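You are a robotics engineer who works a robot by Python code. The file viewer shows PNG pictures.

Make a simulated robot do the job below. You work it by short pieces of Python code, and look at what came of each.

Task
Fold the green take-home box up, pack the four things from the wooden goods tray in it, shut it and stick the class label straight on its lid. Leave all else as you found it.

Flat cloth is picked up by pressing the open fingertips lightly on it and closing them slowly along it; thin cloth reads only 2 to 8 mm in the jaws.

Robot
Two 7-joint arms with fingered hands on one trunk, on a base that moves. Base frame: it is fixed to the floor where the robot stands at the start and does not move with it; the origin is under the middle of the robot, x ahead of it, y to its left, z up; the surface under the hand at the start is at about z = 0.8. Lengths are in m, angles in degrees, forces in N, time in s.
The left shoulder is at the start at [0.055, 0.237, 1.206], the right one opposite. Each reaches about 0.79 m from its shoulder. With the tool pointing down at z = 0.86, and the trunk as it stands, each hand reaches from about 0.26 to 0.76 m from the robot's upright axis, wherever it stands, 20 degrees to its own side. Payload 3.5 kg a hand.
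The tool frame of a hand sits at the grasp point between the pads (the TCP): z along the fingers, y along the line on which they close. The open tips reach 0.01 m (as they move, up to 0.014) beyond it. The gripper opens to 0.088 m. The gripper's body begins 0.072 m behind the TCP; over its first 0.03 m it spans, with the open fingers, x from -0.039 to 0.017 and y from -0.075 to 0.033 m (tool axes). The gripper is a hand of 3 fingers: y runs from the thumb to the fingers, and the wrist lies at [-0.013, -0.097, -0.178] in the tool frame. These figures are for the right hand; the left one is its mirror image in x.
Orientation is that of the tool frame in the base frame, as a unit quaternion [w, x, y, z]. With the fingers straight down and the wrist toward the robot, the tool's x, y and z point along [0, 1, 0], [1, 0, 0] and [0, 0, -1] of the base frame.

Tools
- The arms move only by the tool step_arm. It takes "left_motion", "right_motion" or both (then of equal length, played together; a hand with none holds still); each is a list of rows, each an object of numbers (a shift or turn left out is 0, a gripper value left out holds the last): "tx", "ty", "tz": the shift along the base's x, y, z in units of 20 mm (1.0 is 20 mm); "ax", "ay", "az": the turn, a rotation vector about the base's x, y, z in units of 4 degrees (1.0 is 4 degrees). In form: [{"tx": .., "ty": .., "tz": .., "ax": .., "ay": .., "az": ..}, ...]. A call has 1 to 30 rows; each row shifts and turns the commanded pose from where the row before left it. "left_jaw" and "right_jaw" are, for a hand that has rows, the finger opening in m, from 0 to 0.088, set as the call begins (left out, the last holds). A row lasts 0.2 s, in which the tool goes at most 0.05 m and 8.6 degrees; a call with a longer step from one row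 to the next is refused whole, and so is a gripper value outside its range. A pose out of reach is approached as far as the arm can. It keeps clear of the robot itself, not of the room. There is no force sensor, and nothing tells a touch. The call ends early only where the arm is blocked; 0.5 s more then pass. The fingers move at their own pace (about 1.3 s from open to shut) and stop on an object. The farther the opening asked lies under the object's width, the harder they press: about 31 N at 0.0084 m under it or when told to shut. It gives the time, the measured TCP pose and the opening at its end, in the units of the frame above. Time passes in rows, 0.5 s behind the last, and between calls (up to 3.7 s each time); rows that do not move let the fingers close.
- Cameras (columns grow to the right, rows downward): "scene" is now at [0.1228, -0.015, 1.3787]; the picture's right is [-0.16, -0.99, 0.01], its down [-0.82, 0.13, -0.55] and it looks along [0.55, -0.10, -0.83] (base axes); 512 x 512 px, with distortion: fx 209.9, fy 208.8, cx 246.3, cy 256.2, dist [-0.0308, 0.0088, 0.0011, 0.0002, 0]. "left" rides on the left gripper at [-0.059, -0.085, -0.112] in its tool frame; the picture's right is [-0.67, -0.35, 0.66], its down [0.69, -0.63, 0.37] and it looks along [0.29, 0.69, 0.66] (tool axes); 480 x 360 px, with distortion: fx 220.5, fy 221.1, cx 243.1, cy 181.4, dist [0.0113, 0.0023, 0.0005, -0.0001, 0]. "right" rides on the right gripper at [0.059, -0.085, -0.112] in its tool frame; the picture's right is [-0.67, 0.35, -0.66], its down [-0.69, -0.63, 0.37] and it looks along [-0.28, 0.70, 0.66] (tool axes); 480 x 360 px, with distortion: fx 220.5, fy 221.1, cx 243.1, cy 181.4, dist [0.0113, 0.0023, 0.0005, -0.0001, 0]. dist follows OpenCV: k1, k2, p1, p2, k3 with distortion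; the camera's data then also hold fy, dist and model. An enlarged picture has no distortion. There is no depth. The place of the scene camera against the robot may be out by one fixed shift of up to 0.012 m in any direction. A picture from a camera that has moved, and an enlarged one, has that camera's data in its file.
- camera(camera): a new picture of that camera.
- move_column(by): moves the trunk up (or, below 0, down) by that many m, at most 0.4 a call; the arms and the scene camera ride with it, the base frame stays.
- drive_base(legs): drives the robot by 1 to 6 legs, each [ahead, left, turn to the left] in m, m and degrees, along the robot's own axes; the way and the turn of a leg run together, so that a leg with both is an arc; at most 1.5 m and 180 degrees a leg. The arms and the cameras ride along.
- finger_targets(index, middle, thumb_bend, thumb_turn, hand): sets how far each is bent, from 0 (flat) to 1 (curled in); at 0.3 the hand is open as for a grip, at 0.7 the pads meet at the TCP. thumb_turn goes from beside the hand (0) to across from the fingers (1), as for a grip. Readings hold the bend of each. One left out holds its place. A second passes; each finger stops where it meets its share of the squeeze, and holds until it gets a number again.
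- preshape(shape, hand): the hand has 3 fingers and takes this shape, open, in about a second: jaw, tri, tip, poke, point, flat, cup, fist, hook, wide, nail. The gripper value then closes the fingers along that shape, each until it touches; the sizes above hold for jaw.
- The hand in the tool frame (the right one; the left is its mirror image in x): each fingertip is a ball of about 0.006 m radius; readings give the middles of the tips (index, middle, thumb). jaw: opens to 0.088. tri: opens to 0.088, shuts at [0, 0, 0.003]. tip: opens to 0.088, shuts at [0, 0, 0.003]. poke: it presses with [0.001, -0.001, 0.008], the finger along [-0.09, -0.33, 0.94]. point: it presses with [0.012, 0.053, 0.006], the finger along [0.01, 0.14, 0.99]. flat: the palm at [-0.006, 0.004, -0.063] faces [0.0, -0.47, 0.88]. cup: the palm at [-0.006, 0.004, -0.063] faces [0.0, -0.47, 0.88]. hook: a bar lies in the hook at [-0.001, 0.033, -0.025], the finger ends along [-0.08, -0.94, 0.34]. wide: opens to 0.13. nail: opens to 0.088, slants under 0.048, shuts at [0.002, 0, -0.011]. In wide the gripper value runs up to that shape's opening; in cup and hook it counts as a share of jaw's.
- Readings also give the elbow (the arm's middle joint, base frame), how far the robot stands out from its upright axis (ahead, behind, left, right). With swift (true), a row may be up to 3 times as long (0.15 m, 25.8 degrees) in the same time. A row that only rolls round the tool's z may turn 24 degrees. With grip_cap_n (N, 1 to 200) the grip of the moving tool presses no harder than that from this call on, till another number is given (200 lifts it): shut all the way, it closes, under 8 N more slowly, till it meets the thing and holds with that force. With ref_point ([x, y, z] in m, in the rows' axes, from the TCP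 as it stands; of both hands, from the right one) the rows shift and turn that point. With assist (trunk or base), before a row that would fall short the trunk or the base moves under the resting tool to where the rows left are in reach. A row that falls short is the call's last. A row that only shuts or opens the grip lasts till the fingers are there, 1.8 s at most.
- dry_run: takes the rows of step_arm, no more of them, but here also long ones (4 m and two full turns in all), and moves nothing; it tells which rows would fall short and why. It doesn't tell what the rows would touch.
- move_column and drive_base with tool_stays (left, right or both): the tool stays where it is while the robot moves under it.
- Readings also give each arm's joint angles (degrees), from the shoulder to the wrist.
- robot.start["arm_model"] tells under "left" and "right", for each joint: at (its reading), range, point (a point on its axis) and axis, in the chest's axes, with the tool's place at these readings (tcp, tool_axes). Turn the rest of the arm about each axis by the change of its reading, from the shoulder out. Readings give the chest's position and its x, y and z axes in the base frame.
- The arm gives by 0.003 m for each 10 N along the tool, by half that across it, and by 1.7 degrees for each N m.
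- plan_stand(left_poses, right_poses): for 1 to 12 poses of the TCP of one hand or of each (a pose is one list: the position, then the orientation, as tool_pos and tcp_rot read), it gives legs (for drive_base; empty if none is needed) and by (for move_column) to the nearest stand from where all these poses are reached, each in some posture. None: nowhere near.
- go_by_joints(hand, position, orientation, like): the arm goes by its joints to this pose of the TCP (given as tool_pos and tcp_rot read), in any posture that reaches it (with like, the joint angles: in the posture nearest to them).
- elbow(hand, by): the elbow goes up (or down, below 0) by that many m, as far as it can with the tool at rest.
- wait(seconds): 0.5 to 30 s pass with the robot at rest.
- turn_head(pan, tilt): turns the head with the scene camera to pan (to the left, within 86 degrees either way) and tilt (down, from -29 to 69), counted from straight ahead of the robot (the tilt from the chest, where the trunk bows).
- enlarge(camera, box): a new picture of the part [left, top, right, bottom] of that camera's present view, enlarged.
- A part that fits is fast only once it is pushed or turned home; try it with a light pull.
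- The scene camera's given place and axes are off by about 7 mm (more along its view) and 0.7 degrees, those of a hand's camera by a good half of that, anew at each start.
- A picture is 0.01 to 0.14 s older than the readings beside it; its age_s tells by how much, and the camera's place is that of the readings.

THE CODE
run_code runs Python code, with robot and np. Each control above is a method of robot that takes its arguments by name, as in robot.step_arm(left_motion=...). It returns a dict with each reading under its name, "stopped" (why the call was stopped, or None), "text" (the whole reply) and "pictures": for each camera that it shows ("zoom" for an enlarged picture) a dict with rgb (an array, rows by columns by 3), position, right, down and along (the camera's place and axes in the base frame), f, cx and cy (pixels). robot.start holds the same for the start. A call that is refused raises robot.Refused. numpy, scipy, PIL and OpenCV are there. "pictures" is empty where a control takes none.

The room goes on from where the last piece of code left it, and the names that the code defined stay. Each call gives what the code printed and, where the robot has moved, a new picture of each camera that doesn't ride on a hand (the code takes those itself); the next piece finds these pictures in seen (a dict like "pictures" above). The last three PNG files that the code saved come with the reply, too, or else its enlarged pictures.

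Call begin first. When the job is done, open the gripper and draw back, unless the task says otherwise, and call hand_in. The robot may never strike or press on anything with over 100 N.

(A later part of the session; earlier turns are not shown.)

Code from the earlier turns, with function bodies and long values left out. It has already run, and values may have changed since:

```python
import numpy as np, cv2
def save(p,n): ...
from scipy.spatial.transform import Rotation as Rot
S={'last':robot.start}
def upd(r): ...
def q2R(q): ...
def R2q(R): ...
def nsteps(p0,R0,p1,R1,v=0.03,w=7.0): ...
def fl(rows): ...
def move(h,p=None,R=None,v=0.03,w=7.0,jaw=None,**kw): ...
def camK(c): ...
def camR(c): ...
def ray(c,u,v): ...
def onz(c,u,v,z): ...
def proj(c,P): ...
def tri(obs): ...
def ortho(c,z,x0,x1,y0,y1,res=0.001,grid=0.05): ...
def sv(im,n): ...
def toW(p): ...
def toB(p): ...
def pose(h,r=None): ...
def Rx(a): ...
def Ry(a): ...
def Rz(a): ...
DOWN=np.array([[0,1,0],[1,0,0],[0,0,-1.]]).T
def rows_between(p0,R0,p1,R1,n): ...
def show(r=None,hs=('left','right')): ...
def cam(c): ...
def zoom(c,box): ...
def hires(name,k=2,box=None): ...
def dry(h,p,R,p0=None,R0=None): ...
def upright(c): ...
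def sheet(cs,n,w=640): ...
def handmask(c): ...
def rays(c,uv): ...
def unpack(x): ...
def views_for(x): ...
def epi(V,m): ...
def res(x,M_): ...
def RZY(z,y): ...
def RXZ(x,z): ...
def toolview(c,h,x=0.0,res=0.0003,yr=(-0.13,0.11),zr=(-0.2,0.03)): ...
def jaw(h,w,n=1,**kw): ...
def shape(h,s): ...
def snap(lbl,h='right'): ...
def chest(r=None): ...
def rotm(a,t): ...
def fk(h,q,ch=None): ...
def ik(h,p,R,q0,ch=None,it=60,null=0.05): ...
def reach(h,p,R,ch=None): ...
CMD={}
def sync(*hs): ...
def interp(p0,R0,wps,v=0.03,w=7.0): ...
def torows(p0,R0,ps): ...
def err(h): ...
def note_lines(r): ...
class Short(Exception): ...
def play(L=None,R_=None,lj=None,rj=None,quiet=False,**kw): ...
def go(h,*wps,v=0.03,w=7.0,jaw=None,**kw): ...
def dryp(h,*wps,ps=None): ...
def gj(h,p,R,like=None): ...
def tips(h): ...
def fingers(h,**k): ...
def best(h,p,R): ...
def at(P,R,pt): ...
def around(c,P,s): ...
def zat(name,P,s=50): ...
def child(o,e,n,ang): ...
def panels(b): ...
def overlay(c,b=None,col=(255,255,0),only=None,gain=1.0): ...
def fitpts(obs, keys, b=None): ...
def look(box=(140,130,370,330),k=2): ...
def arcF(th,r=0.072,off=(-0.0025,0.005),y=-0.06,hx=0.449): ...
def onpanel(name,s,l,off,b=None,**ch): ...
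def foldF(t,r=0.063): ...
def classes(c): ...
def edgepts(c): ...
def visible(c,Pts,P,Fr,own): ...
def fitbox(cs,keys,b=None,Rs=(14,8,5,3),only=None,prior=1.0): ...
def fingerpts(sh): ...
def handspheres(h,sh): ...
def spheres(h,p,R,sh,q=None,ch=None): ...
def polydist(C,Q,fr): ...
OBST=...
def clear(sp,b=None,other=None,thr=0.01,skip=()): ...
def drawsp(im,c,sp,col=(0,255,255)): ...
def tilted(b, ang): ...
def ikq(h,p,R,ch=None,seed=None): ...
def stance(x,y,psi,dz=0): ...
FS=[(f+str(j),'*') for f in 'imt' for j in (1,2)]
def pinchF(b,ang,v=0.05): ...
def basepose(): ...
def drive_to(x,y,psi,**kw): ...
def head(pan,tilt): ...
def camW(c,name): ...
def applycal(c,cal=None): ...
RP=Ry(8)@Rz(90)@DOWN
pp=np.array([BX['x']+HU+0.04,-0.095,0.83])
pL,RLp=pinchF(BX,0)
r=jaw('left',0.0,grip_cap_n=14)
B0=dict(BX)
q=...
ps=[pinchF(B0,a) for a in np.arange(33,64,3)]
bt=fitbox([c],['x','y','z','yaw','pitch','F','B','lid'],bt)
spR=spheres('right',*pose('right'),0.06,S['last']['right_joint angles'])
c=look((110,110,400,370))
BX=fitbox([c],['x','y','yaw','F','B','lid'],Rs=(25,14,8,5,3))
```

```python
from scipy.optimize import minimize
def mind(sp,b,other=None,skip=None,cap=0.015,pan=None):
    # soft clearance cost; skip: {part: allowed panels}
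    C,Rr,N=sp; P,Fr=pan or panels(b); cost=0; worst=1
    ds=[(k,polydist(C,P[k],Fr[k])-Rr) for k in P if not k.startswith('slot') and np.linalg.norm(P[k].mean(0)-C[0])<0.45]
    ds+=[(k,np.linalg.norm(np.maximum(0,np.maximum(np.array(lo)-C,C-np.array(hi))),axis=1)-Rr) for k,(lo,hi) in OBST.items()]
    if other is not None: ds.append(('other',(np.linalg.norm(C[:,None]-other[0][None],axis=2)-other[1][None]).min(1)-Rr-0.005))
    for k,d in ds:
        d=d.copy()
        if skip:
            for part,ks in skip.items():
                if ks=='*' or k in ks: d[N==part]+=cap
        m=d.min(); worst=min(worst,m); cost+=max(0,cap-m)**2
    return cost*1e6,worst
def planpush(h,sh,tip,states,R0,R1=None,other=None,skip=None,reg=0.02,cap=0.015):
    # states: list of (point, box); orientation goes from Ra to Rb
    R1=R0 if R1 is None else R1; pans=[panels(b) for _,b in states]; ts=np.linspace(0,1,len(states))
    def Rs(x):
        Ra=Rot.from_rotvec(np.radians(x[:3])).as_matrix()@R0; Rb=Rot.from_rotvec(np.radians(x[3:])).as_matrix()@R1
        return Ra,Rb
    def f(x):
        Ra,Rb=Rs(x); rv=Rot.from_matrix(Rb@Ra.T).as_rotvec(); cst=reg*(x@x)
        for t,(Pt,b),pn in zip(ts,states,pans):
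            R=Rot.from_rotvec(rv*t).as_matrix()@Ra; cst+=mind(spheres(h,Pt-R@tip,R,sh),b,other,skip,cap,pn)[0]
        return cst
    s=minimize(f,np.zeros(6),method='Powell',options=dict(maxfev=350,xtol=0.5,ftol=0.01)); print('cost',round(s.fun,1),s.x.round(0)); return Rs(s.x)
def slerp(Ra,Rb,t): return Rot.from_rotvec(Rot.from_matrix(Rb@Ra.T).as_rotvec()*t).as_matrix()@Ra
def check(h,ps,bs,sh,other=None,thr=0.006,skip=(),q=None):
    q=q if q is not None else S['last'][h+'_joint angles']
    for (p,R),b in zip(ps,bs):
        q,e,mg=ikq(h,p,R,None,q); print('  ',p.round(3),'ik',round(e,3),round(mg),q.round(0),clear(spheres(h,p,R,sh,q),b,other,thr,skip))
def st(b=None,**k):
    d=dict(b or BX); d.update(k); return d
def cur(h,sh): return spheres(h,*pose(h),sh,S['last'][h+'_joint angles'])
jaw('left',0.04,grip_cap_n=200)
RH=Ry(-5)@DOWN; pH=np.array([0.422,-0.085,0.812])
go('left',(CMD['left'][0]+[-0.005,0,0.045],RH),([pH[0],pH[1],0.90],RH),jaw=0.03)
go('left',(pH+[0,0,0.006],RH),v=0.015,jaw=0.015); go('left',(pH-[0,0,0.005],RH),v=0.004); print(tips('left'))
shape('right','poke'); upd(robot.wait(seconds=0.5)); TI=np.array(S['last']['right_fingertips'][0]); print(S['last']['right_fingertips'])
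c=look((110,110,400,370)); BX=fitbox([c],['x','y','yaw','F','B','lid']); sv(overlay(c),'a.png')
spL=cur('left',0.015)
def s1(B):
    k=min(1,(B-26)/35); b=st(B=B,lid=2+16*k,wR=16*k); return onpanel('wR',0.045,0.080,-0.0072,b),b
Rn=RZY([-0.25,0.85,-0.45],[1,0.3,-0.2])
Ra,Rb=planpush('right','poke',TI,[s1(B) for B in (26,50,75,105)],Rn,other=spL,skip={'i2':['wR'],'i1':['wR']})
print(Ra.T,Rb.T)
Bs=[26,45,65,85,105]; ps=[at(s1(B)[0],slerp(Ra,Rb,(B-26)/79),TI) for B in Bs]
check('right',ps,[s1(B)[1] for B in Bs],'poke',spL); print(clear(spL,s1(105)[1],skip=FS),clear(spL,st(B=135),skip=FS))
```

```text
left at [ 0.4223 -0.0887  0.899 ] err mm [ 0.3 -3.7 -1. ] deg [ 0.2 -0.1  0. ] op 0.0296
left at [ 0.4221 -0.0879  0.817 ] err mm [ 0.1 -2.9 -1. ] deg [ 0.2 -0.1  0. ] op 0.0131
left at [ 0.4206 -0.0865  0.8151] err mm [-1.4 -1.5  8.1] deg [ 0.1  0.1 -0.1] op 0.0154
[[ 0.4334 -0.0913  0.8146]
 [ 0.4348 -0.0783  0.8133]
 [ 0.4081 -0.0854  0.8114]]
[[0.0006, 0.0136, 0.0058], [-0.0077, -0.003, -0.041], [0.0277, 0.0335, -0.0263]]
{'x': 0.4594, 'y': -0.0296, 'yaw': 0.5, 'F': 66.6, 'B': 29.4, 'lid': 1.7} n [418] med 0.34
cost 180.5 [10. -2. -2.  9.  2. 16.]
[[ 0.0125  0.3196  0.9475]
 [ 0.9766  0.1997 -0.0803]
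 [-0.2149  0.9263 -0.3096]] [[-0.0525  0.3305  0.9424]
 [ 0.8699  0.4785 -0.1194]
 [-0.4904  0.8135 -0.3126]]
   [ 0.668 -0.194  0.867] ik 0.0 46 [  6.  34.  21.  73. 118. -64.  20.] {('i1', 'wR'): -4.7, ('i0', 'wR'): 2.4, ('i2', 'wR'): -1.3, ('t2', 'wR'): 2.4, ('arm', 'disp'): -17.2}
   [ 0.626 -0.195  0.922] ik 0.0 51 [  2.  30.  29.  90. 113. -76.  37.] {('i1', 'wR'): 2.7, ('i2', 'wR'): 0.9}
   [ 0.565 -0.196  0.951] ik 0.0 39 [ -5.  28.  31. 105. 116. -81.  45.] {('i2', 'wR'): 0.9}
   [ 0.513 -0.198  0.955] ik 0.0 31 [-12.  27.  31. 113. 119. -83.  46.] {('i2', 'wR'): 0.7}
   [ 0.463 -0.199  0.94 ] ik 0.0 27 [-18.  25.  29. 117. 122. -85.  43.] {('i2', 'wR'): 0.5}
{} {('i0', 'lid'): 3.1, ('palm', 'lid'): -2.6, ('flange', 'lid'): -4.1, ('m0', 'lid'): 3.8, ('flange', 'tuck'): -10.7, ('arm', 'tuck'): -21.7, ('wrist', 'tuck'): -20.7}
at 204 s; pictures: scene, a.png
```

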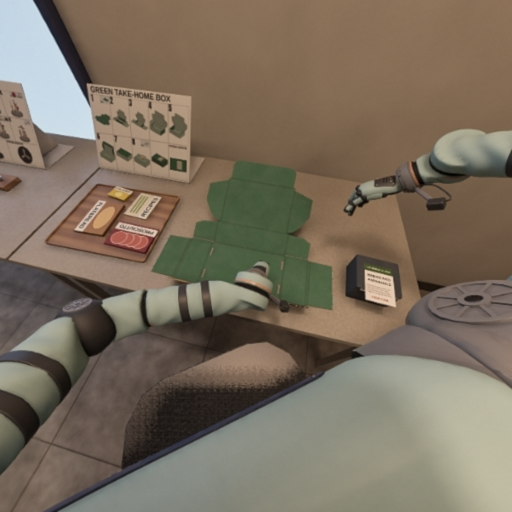

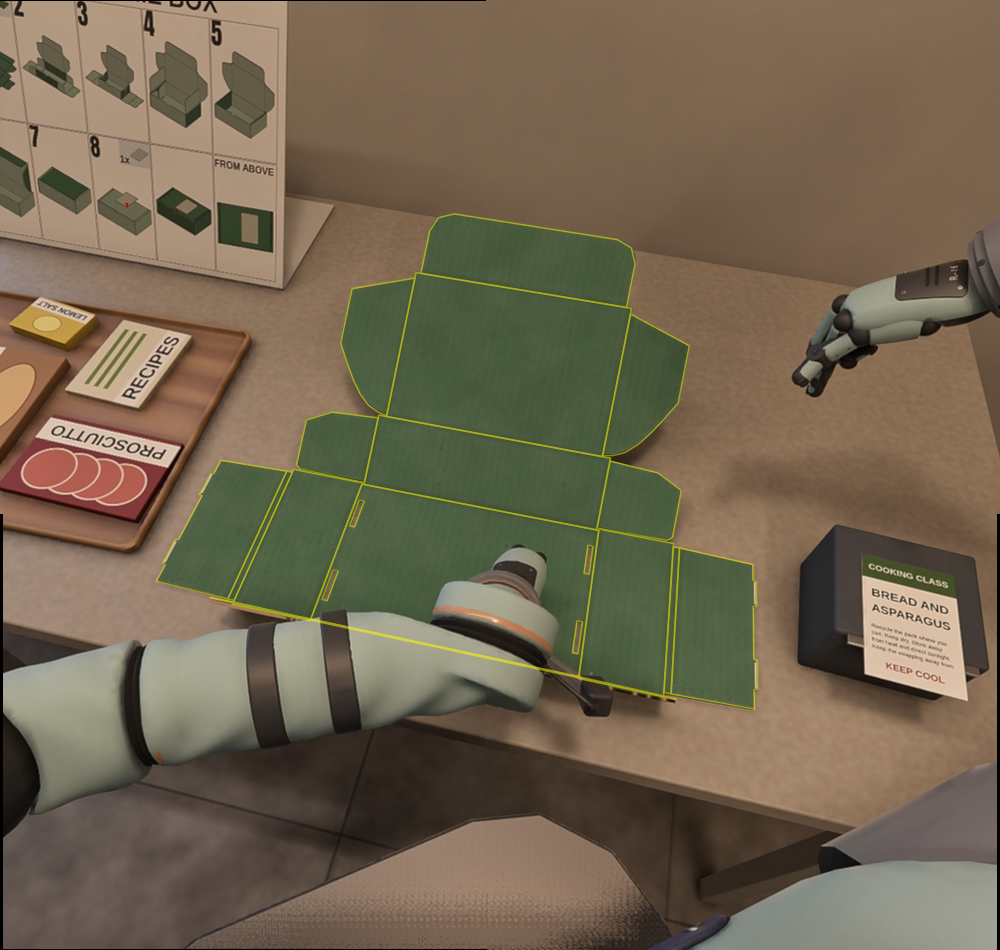

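```python
Ra=RZY([-0.3,0.85,-0.43],[1,0.3,-0.1]); Rb=RZY([-0.45,0.80,-0.38],[0.87,0.48,-0.1])
P0=s1(24)[0]; w0=at(P0+[0.005,-0.05,0.06],Ra,TI)
print(dryp('right',w0,at(P0,Ra,TI),*[at(s1(B)[0],slerp(Ra,Rb,(B-26)/79),TI) for B in Bs]))
go('right',w0); show(hs=['right']); print(clear(cur('right','poke'),BX,spL,thr=0.08,skip=FS).get(('arm','disp')))
Bs=[24,45,65,85,105]; ps=[at(s1(B)[0],slerp(Ra,Rb,(B-26)/79),TI) for B in Bs]
q=S['last']['right_joint angles']
for (p,R),B in zip(ps,Bs):
    q,e,mg=ik('right',p,R,q,null=0); print(q.round(0),fk('right',q)[2][3].round(3),clear(spheres('right',p,R,'poke',q),s1(B)[1],spL,0.02,FS))
```

```text
right hand would fall short: row 1, 2, 3, 4, 5, 6, 7 (row 1: joint 3, 5 at its end (1 is at the shoulder); short by 0.106 m and 74.0 degrees; another posture of the arm reaches the last pose; with assist the robot looks for a place from which the rows are in reach)
NOTE ['right hand out of reach, approached as far as the arm can: row 3 (row 3: joint 3, 5 at its end (1 is at the shoulder); short by 0.007 m and 5.0 degrees)']
SHORT None [('right', (array([-0.0776, -0.0436,  0.0578]), array([-33.8556, -44.7421,  48.6472])))]
left [ 0.4224 -0.0864  0.8144] z [ 0.085  0.002 -0.996] y [ 0.996 -0.001  0.085] open 0.015 jaw elb [0.17  0.175 1.021] j [60.0, -0.8, -83.7, 86.7, 36.7, -84.1, 97.1]
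right [ 0.5993 -0.2879  0.9794] z [-0.15   0.141 -0.979] y [0.356 0.931 0.08 ] open 0.0 poke elb [ 0.377 -0.52   1.288] j [115.2, 113.9, -140.9, 100.6, 164.7, -46.9, -54.9]
t 205.4 stopped None chest [ 0.0291 -0.1229  1.1991]
Traceback (most recent call last):
  File "code46", line 5, in <module>
    go('right',w0); show(hs=['right']); print(clear(cur('right','poke'),BX,spL,thr=0.08,skip=FS).get(('arm','disp')))
    ~~^^^^^^^^^^^^
  File "code22", line 71, in go
    return play(L=ps,lj=jaw,**kw) if h=='left' else play(R_=ps,rj=jaw,**kw)
                                                    ~~~~^^^^^^^^^^^^^^^^^^^
  File "code22", line 65, in play
    print('SHORT',r['stopped'],[(h,err(h)) for h in P]); show(); sync(*P.keys()); raise Short()
                                                                                  ^^^^^^^^^^^^^
Short
at 205 s; pictures: scene
```

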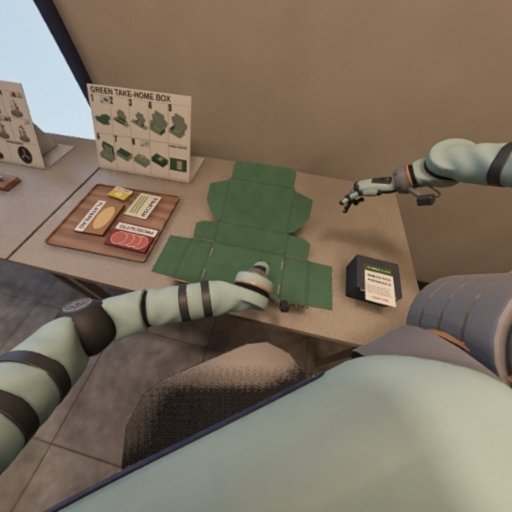

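```python
_play=play
def play(L=None,R_=None,lj=None,rj=None,quiet=False,pre=True,**kw):
    if pre:
        for h,ps in (('left',L),('right',R_)):
            if ps and (len(ps)>2):
                t=dryp(h,ps=list(ps))
                if 'every row' not in t: print('DRY',t); raise Short()
    return _play(L,R_,lj,rj,quiet,**kw)
pw=w0[0]+[0,-0.02,0.08]
q,e,mg=ikq('right',pw,Ra,None,[15,55,-10,90,120,-50,10]); print(q.round(0),e,fk('right',q)[2][3])
gj('right',pw,Ra,q); show(hs=['right'])
q=S['last']['right_joint angles']
Bs=[24,45,65,85,105]; ps=[at(s1(B)[0],slerp(Ra,Rb,(B-26)/79),TI) for B in Bs]
for (p,R),B in zip(ps,Bs):
    q,e,mg=ik('right',p,R,q,null=0); print(q.round(0),fk('right',q)[2][3].round(3),clear(spheres('right',p,R,'poke',q),s1(B)[1],spL,0.02,FS))
print(dryp('right',w0,*ps))
```

```text
[  6.  48.  32.  82. 123. -86.  43.] 2.5178868184920966e-16 [ 0.3603 -0.4686  1.0073]
right gj err [-0.8269 -0.501  -0.1127] [-0.0443  0.277  -0.1876] [] [4.3, 50.0, 30.8, 82.8, 124.2, -83.4, 42.6]
right [ 0.6761 -0.2648  1.0015] z [-0.3    0.852 -0.43 ] y [ 0.953  0.284 -0.101] open 0.0 poke elb [ 0.36  -0.478  1.014] j [4.3, 50.0, 30.8, 82.8, 124.2, -83.4, 42.6]
t 209.3 stopped None chest [ 0.0292 -0.1229  1.1993]
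[ 11.  33.  25.  71. 111. -76.  24.] [ 0.347 -0.403  0.955] {('i0', 'wR'): -0.6, ('m0', 'wR'): 8.4, ('arm', 'disp'): -0.6}
[  2.  36.  25.  90. 113. -77.  37.] [ 0.318 -0.442  0.96 ] {('i0', 'wR'): 6.8, ('t0', 'wR'): 18.4}
[ -7.  36.  27. 106. 115. -76.  43.] [ 0.276 -0.471  0.961] {('i0', 'wR'): 19.9}
[-15.  33.  28. 115. 117. -77.  44.] [ 0.236 -0.483  0.96 ] {}
[-21.  28.  27. 120. 118. -78.  39.] [ 0.192 -0.484  0.957] {}
every row is in reach
at 209 s; pictures: scene
```

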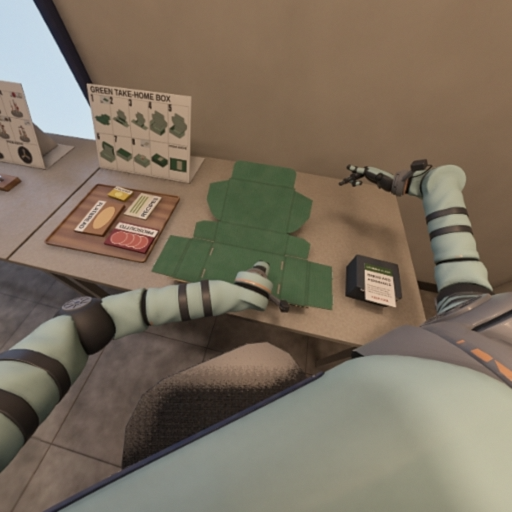

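```python
def elbow(h,by):
    r=upd(robot.elbow(hand=h,by=by)); print(h,'elbow',toW(r[h+'_elbow']).round(3),r[h+'_joint angles'],note_lines(r),err(h)[0].round(4)); return r
elbow('right',0.08)
def s1(B):
    k=min(1,max(0,(B-26)/35)); b=st(B=B,lid=2+16*k,wR=16*k); return onpanel('wR',0.045,0.088,-0.0072,b),b
P0=s1(25)[0]
go('right',at(P0+[0.0,-0.05,0.04],Ra,TI)); show(hs=['right']); print(clear(cur('right','poke'),BX,spL,thr=0.05,skip=FS).get(('arm','disp')))
go('right',at(P0+[0.0,-0.04,0.0],Ra,TI),at(P0,Ra,TI),v=0.012); print(clear(cur('right','poke'),BX,spL,thr=0.05,skip=FS).get(('arm','disp')))
cr=hires('right',2); sv(overlay(cr),'a.png')
```

```text
right elbow [ 0.362 -0.529  1.09 ] [-4.6, 68.4, 12.9, 81.8, 144.1, -60.3, 24.9] [] [-0.0002 -0.0009  0.0004]
right at [ 0.677  -0.2445  0.9105] err mm [-0.3 -0.2  0.9] deg [ 0.1  0.2 -0.1] op 0.0
right [ 0.677  -0.2445  0.9105] z [-0.301  0.852 -0.428] y [ 0.953  0.287 -0.099] open 0.0 poke elb [ 0.364 -0.491  1.033] j [1.9, 57.1, 6.5, 73.5, 138.6, -60.3, 15.7]
t 211.7 stopped None chest [ 0.0294 -0.1232  1.1998]
None
right at [ 0.6795 -0.1949  0.8711] err mm [ 2.3 -0.6  1.5] deg [ 0.1  0.3 -0.1] op 0.0
22.1
at 214 s; pictures: scene, a.png
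```

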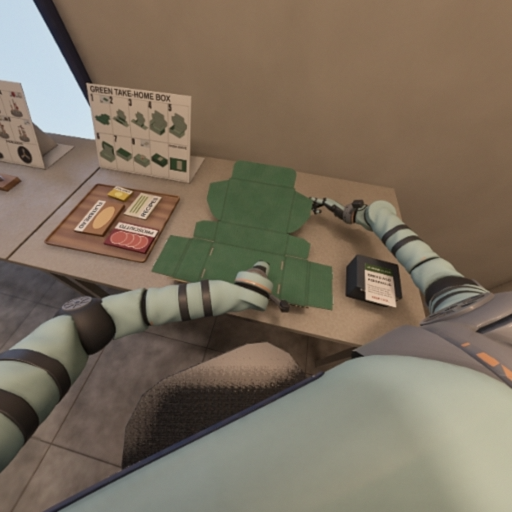

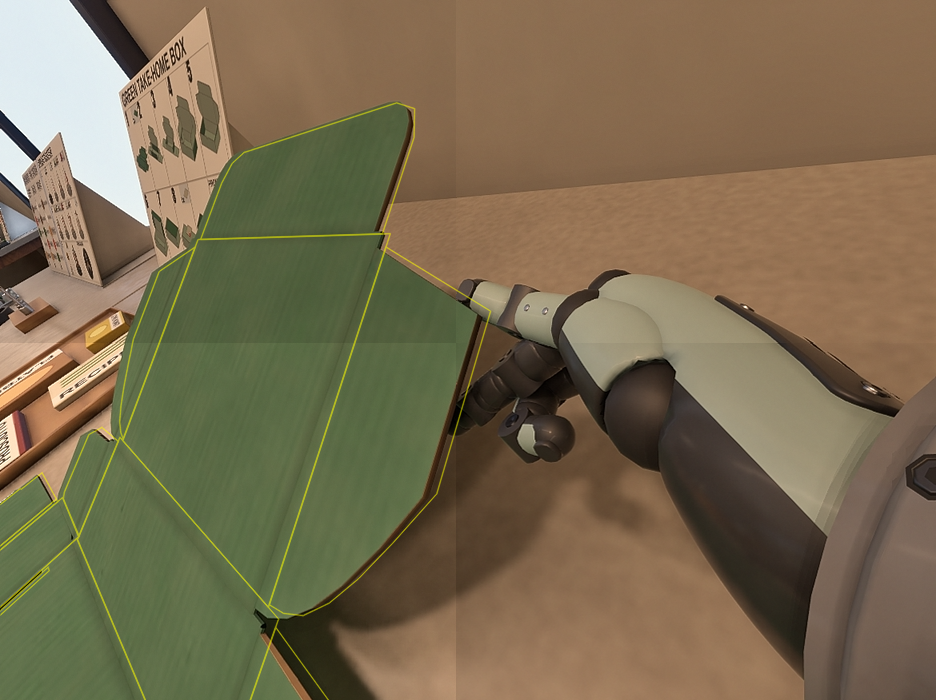

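```python
def s1p(B): return at(s1(B)[0],slerp(Ra,Rb,(B-25)/80),TI)
play(R_=[s1p(B) for B in np.arange(29,62,4)])
cr=hires('right',2); c=look((110,90,400,370)); b=fitbox([c,cr],['x','y','yaw','B','lid','wR','tuck'],s1(61)[1],Rs=(25,14,8,5,3)); sv(overlay(cr,b),'a.png'); sv(overlay(c,b),'b.png')
```

```text
right at [ 0.5766 -0.1965  0.9586] err mm [-0.   0.   1.8] deg [ 0.  -0.  -0.2] op 0.0
{'x': 0.4577, 'y': -0.0292, 'yaw': 0.8, 'B': 74.9, 'lid': 3.2, 'wR': 14.4, 'tuck': -0.3} n [364, 119] med 0.69
at 216 s; pictures: scene, a.png, b.png
```

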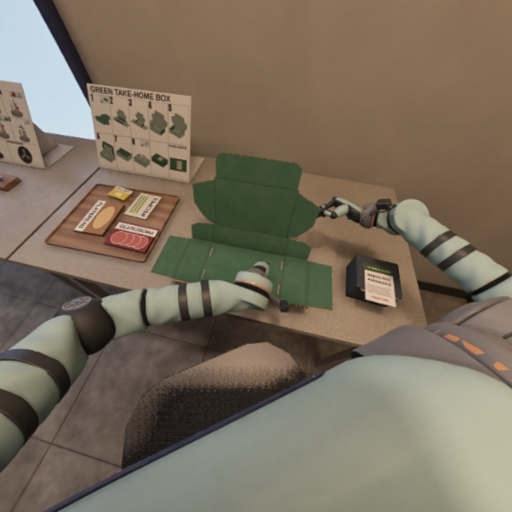

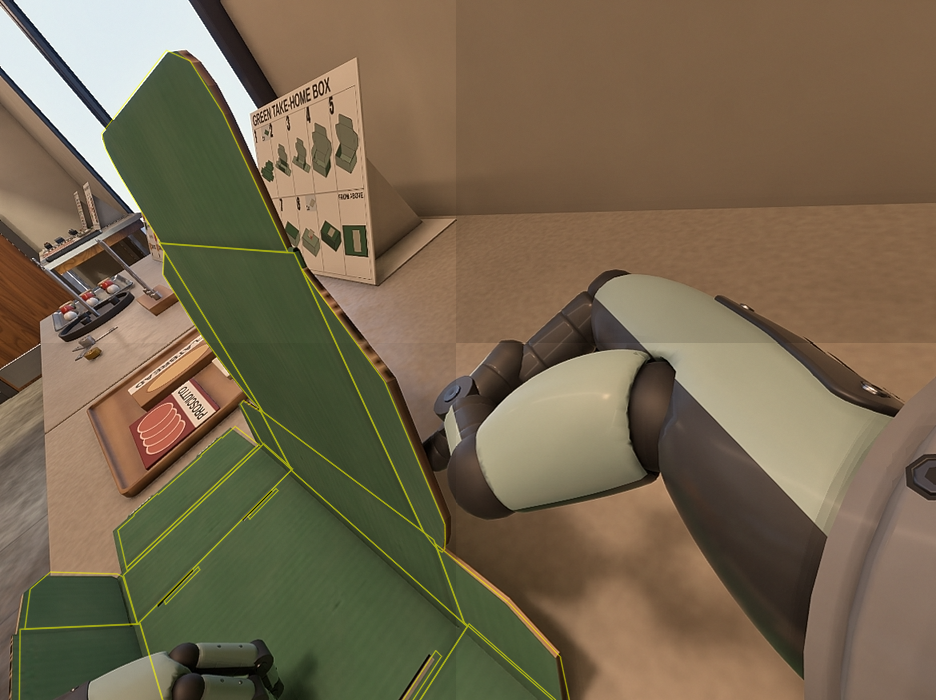

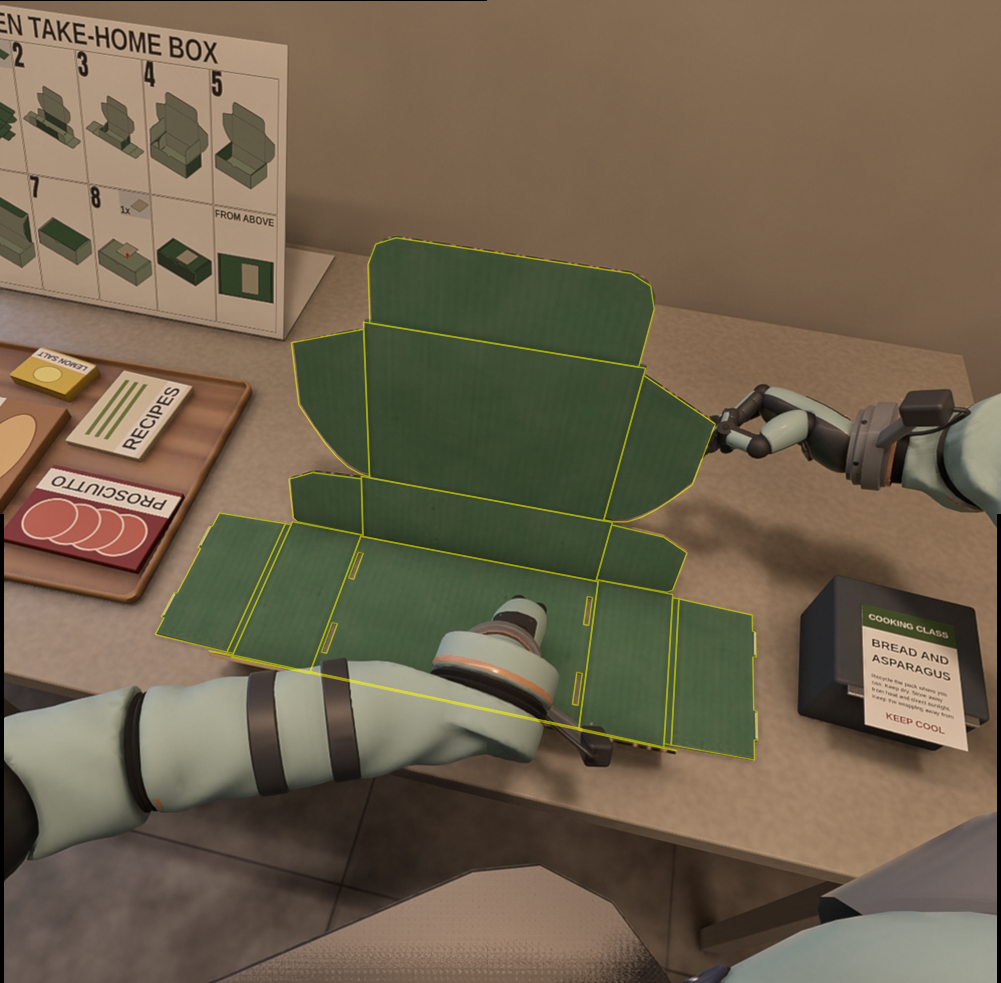

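```python
BX.update(x=b['x'],y=b['y'],yaw=b['yaw']); r=upd(robot.wait(seconds=0.5)); print(r['right_fingertips'],r['right_bend'])
TL=np.array(r['left_fingertips'][2]); Pth=tips('left')[2]; print(Pth,TL)
for tl in (-5,-12,-18,-24):
    p,R=at(Pth,Ry(tl)@DOWN,TL); q,e,mg=ik('left',p,R,r['left_joint angles'],null=0)
    print(tl,round(mg),q.round(0),clear(spheres('left',p,R,0.015,q),st(B=138,lid=5,wR=16),skip=FS))
def s2(B): 
    b=st(B=B,lid=4,wR=16); return onpanel('wR',0.042,0.080,-0.0072,b),b
p,R=at(Pth,Ry(-18)@DOWN,TL); q,e,mg=ik('left',p,R,r['left_joint angles'],null=0); spL2=spheres('left',p,R,0.015,q)
q=r['right_joint angles']
for B in (90,110,125,138):
    p,R=at(s2(B)[0],Rb,TI); q,e,mg=ik('right',p,R,q,null=0); print(B,p.round(3),round(mg),q.round(0),clear(spheres('right',p,R,'poke',q),s2(B)[1],spL2,0.02,FS))
```

```text
[[0.0026, -0.0049, 0.0015], [-0.0077, -0.003, -0.041], [0.0122, 0.0107, -0.0349]] [0.73, 0.93, 1.0, 0.88]
[ 0.4067 -0.0863  0.8108] [ 0.0002 -0.0156  0.0023]
-5 22 [ 61.  -1. -84.  86.  37. -83.  98.] {('i0', 'lid'): -7.2, ('palm', 'lid'): -12.4, ('flange', 'lid'): -24.8, ('m0', 'lid'): -6.4, ('flange', 'tuck'): -35.5, ('arm', 'tuck'): -46.0, ('wrist', 'tuck'): -45.0}
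-12 24 [ 59.   1. -87.  89.  27. -82. 103.] {('i0', 'lid'): -5.0, ('palm', 'lid'): -10.5, ('flange', 'lid'): -10.7, ('m0', 'lid'): -4.3, ('flange', 'tuck'): -16.0, ('arm', 'tuck'): -27.0, ('wrist', 'tuck'): -26.0}
-18 25 [ 57.   2. -89.  91.  18. -82. 107.] {('t0', 'F'): 5.9, ('i0', 'lid'): -2.2, ('palm', 'lid'): -6.7, ('flange', 'lid'): 2.4, ('m0', 'lid'): -1.6, ('flange', 'tuck'): 2.0, ('arm', 'tuck'): -6.3, ('wrist', 'tuck'): -5.3}
-24 25 [ 55.   2. -92.  91.   9. -82. 111.] {('palm', 'F'): 8.9, ('t0', 'F'): 1.1, ('i0', 'lid'): 1.4, ('palm', 'lid'): -2.2, ('m0', 'lid'): 1.8}
90 [ 0.519 -0.194  0.958] 30 [-21.  59.  12. 111. 134. -48.  22.] {}
110 [ 0.467 -0.195  0.945] 24 [-30.  55.  13. 120. 130. -44.  20.] {}
125 [ 0.433 -0.196  0.924] 21 [-34.  50.  11. 123. 127. -43.  16.] {}
138 [ 0.408 -0.196  0.899] 21 [-36.  46.   8. 123. 125. -43.  11.] {('flange', 'disp'): 9.1}
at 217 s; pictures: scene
```

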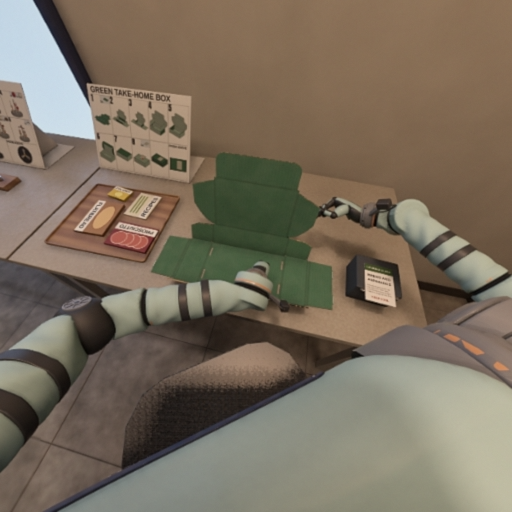

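```python
TI=np.array(S['last']['right_fingertips'][0])
pc,Rc=CMD['left']; Pc=pc+Rc@TL
play(L=[at(Pc+[0,0,0.0002*k],Ry(-5-3*k)@DOWN,TL) for k in range(1,8)]); print(tips('left'))
Rnow=CMD['right'][1]; Rb2=RZY([-0.40,0.78,-0.48],[0.87,0.48,-0.1])
def s2p(B): return at(s2(B)[0],slerp(Rnow,Rb2,min(1,(B-75)/45)),TI)
play(R_=[s2p(B) for B in np.arange(80,121,4)])
cr=hires('right',2); c=look((110,90,400,370)); b=fitbox([c,cr],['x','y','yaw','B','lid','wR'],s2(120)[1],Rs=(25,14,8,5,3)); sv(overlay(cr,b),'a.png'); show()
```

```text
left at [ 0.4171 -0.0874  0.8172] err mm [-2.5 -2.4  3.5] deg [-0.2 -0.1 -0.1] op 0.0132
[[ 0.4292 -0.0922  0.8214]
 [ 0.431  -0.0792  0.8206]
 [ 0.4078 -0.088   0.8088]]
right at [ 0.459  -0.1854  0.928 ] err mm [ 0.5 -0.6  0.6] deg [-0.1  0.2 -0.2] op 0.0
{'x': 0.457, 'y': -0.0286, 'yaw': 0.9, 'B': 118.5, 'lid': 7.0, 'wR': 10.5} n [687, 252] med 0.69
left [ 0.4187 -0.0872  0.8194] z [ 0.442 -0.005 -0.897] y [0.897 0.001 0.442] open 0.0159 jaw elb [0.142 0.184 0.994] j [54.4, 2.4, -92.7, 91.9, 5.7, -82.2, 112.5]
right [ 0.459  -0.1854  0.928 ] z [-0.399  0.781 -0.48 ] y [ 0.905  0.42  -0.068] open 0.0 poke elb [ 0.247 -0.57   1.074] j [-32.2, 58.9, 8.8, 124.4, 117.1, -32.6, 21.5]
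t 221.4 stopped None chest [ 0.0276 -0.1254  1.1986]
at 221 s; pictures: scene, a.png
```

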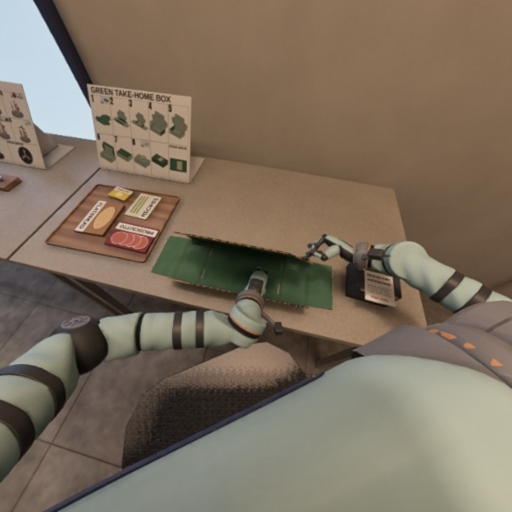

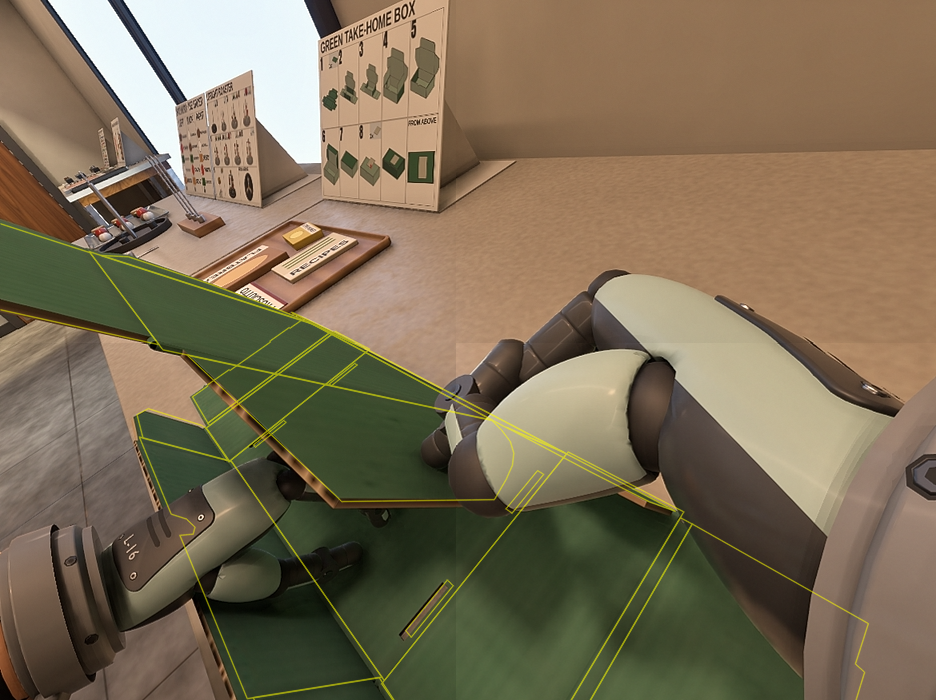

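```python
BX.update(x=b['x'],y=b['y'],yaw=b['yaw'])
def s3(B,s=0.07): 
    b=st(B=B,lid=7,wR=10); return onpanel('wR',0.036,s,-0.0072,b),b
ps=[at(s3(B)[0],Rb2,TI) for B in (121,124,127,130,133)]
q=ik('right',*ps[-1],S['last']['right_joint angles'],null=0)[0]; print(clear(spheres('right',*ps[-1],'poke',q),None,thr=0.03), clear(cur('left',0.015),s3(133)[1],skip=FS))
play(R_=ps)
cr=hires('right',2); c=look((110,90,400,370)); b=fitbox([c,cr],['x','y','yaw','B','lid','wR'],s3(133)[1],Rs=(25,14,8,5,3)); i1=overlay(cr,b)
play(R_=[at(s3(B)[0],Rb2,TI) for B in np.arange(127,66,-6)])
go('right',(CMD['right'][0]+[0,-0.07,0.02],Rb2))
cr=hires('right',2); c=look((110,90,400,370)); BX=fitbox([c,cr],['x','y','yaw','B','lid','wR','F'],st(B=86,lid=2,wR=2),Rs=(25,14,8,5,3)); sv(sheet([i1,overlay(cr)],2),'a.png'); sv(overlay(c),'b.png')
```

```text
{('flange', 'disp'): 27.6} {('palm', 'F'): 6.4, ('t0', 'F'): -1.1}
right at [ 0.4395 -0.1794  0.9003] err mm [-0.4 -0.6  0.9] deg [-0.1  0.2 -0.2] op 0.0
{'x': 0.4573, 'y': -0.0283, 'yaw': 0.8, 'B': 123.8, 'lid': 18.3, 'wR': 19.5} n [514, 175] med 0.78
right at [ 0.5909 -0.1762  0.9353] err mm [-1.6  0.3  0.5] deg [-0.1  0.1 -0.2] op 0.0
right at [ 0.5922 -0.2467  0.9548] err mm [-0.3 -0.2 -0. ] deg [-0.1  0.1 -0.2] op 0.0
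{'x': 0.4566, 'y': -0.0291, 'yaw': 1.0, 'B': 87.0, 'lid': 1.7, 'wR': 1.4, 'F': 67.2} n [499, 310] med 0.72
at 227 s; pictures: scene, a.png, b.png
```

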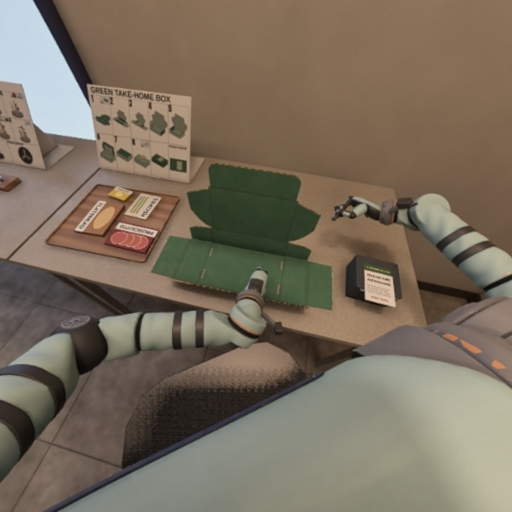

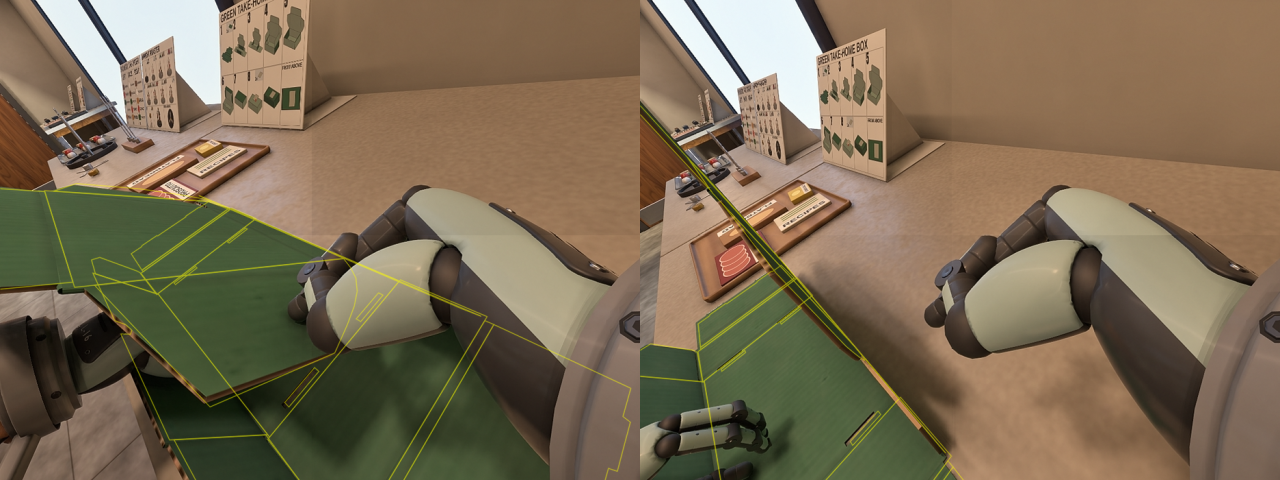

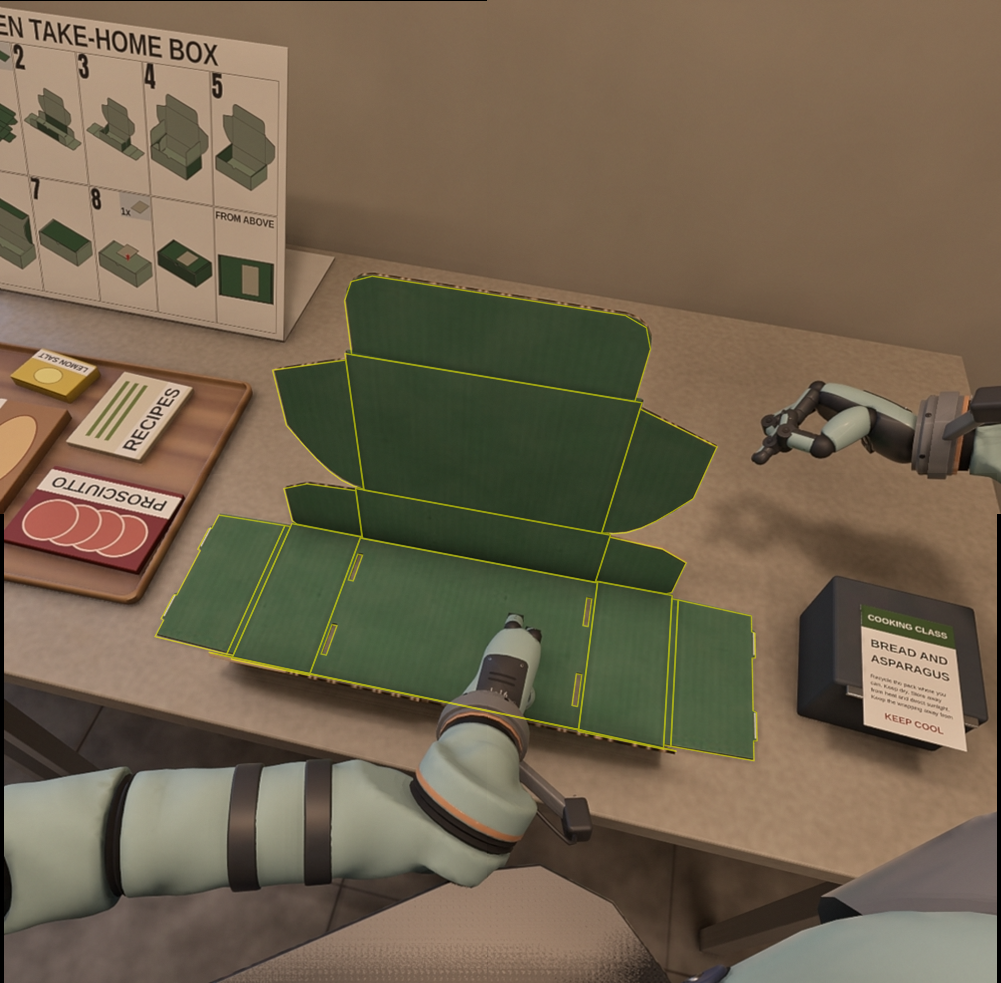

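```python
def tipT(h,i): return np.array(S['last'][h+'_fingertips'][i])
RN=Ry(-21)@DOWN
pc,Rc=CMD['left']
go('left',(pc+[0.004,0,0.02],Ry(-15)@DOWN),(pc+[0.0,0,0.085],Ry(-15)@DOWN),([0.35,0.03,0.92],RN),v=0.025)
shape('left','nail'); jaw('left',0.046); fingers('left',index=0.9); print(S['last']['left_fingertips'])
THL=tipT('left',2)
# right hand: hold
shape('right','jaw'); jaw('right',0.06)
RP=Ry(-12)@Rz(90)@DOWN; pp=np.array([0.495,-0.06,0.812])
q,e,mg=ikq('right',pp,RP); print(q.round(0),mg,clear(spheres('right',pp,RP,0.06,q),st(F=134),skip=FS))
ps=interp(*CMD['right'],[([0.56,-0.27,0.99],None),([0.47,-0.24,0.97],RP),([0.485,-0.10,0.90],RP),(pp+[0,0,0.015],RP)])
q=S['last']['right_joint angles']
for p,R in ps[::2]:
    q,e,mg=ik('right',p,R,q,null=0); cl_=clear(spheres('right',p,R,0.06,q),BX,thr=0.012)
    if cl_: print(p.round(3),cl_)
print(dryp('right',ps=ps))
```

```text
left at [0.3486 0.0283 0.9205] err mm [-1.4 -1.7  0.5] deg [0.1 0.1 0. ] op 0.0138
[[-0.0032, -0.0098, -0.029], [0.0084, -0.0029, -0.0409], [0.0, -0.0289, -0.0105]]
[ 17.  53. -35. 114.  61. -59.   3.] 29.632392846656742 {}
[ 0.502 -0.251  0.977] {('m1', 'wR'): 8.0, ('m0', 'wR'): 10.2, ('m2', 'wR'): 11.7}
every row is in reach
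at 236 s; pictures: scene
```

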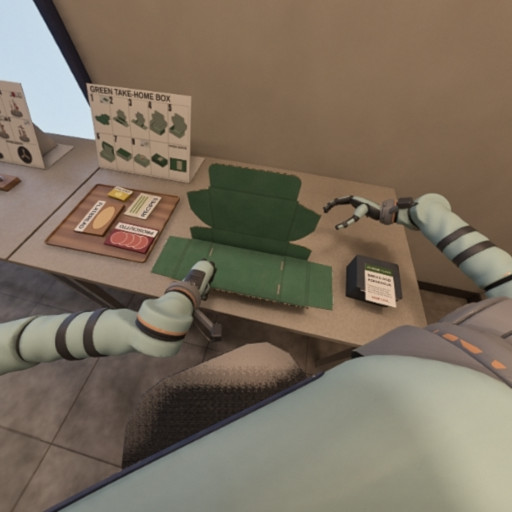

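```python
curlI=np.array([(.005,.026,-.027),(.004,.003,-.021),(.003,-.0098,-.029)]); curlM=np.array([(-.011,.027,-.025),(-.009,.003,-.025),(-.007,-.003,-.039)])
THN=dict(i=curlI,m=curlM,t=fingerpts('thumbnail')['t'])
pp=np.array([0.497,-0.05,0.812])
go('right',([0.55,-0.29,0.99],None),([0.46,-0.25,0.97],RP),([0.485,-0.10,0.90],RP),(pp+[0,0,0.012],RP))
go('right',(pp-[0,0,0.005],RP),v=0.004); print(tips('right'))
c=look((110,90,400,370)); BX=fitbox([c],['x','y','yaw','B','lid','F']); sv(overlay(c),'b.png')
spR=cur('right',0.06)
def fF(t,v=0.065,r=0.063): return at(onpanel('F',r,v,-0.0072,F=t),RN,THL)
check('left',[fF(t) for t in (60,90,115,134)],[st(F=t) for t in (60,90,115,134)],THN,spR,0.012,skip=[('t2','F')]); print(clear(spR,st(F=134),skip=FS))
```

```text
right at [ 0.497  -0.0483  0.8238] err mm [ 0.   1.7 -0.2] deg [-0.1 -0.   0.1] op 0.0603
right at [ 0.497  -0.0485  0.8127] err mm [-0.   1.5  5.7] deg [ 0.7  0.  -0.2] op 0.0608
[[ 0.4942 -0.0141  0.8094]
 [ 0.5066 -0.0135  0.8127]
 [ 0.4971 -0.085   0.8081]]
{'x': 0.4568, 'y': -0.0295, 'yaw': 0.7, 'B': 86.4, 'lid': 2.6, 'F': 67.2} n [432] med 0.57
   [0.37  0.034 0.853] ik 0.0 28 [ 41.  25. -74. 116.  12. -77.  86.] {('t1', 'F'): 11.7, ('t0', 'F'): 10.4, ('i2', 'F'): 8.3}
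   [0.401 0.034 0.865] ik 0.0 33 [ 39.  20. -67. 111.  15. -76.  78.] {('i2', 'F'): 7.2}
   [0.428 0.035 0.862] ik 0.0 39 [ 40.  17. -65. 105.  15. -72.  74.] {('i2', 'F'): 10.4}
   [0.447 0.035 0.852] ik 0.0 37 [ 41.  14. -64.  99.  14. -68.  72.] {}
{}
at 244 s; pictures: scene, b.png
```

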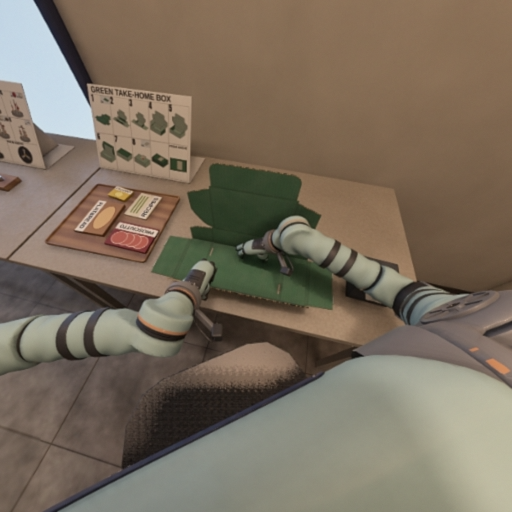

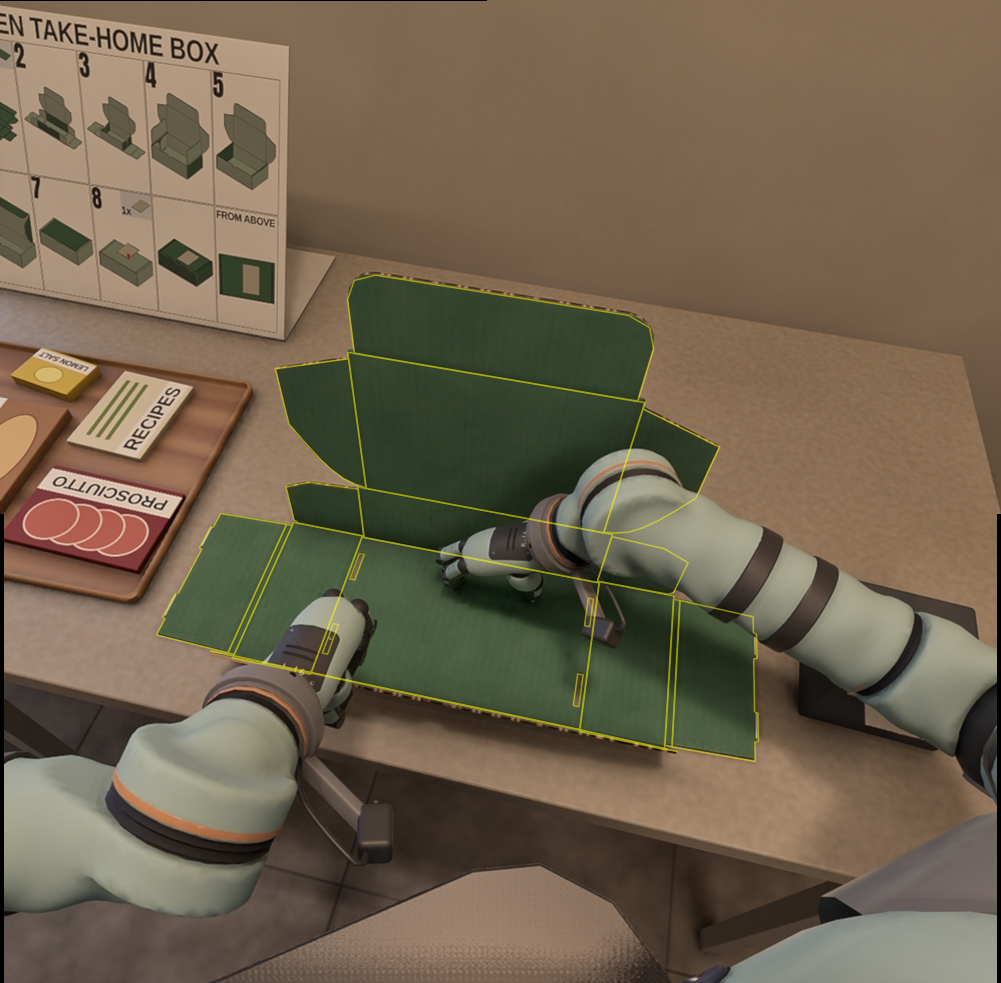

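```python
print(clear(spR,None,thr=0.06,skip=FS).get(('arm','disp')))
def fF(t,v=0.045,r=0.063): return at(onpanel('F',r,v,-0.0072,F=t),RN,THL)
check('left',[fF(134)],[st(F=134)],THN,spR,0.012,skip=[('t2','F')])
w=fF(55); go('left',(w[0]+[-0.012,0,0.05],RN),(w[0]+[-0.012,0,0],RN),v=0.02)
play(L=[fF(t) for t in np.arange(60,133,6)])
cr=hires('right',2); c=look((110,90,400,370)); b=fitbox([c,cr],['x','y','yaw','F'],st(F=128),Rs=(25,14,8,5,3)); i1=overlay(cr,b)
play(L=[fF(t) for t in np.arange(126,66,-8)])
cr=hires('right',2); c=look((110,90,400,370)); BX=fitbox([c,cr],['x','y','yaw','B','lid','F'],st(b,F=86),Rs=(25,14,8,5,3)); sv(sheet([i1,overlay(cr)],2),'a.png'); sv(overlay(c),'b.png')
```

```text
36.9
   [0.447 0.015 0.852] ik 0.0 38 [ 50.  15. -74.  99.  15. -71.  86.] {}
left at [0.3516 0.013  0.8508] err mm [-2.5 -1.   1.3] deg [0.1 0.1 0. ] op 0.0121
left at [0.4419 0.0128 0.8547] err mm [-3.1 -2.1  1. ] deg [ 0.1  0.2 -0.1] op 0.013
{'x': 0.4537, 'y': -0.0286, 'yaw': 0.8, 'F': 131.9} n [222, 129] med 1.19
left at [0.378  0.0125 0.859 ] err mm [-1.9 -1.6  0.2] deg [0.1 0.1 0. ] op 0.0118
{'x': 0.4576, 'y': -0.0293, 'yaw': 0.8, 'B': 87.7, 'lid': 1.1, 'F': 83.1} n [424, 39] med 0.82
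at 251 s; pictures: scene, a.png, b.png
```

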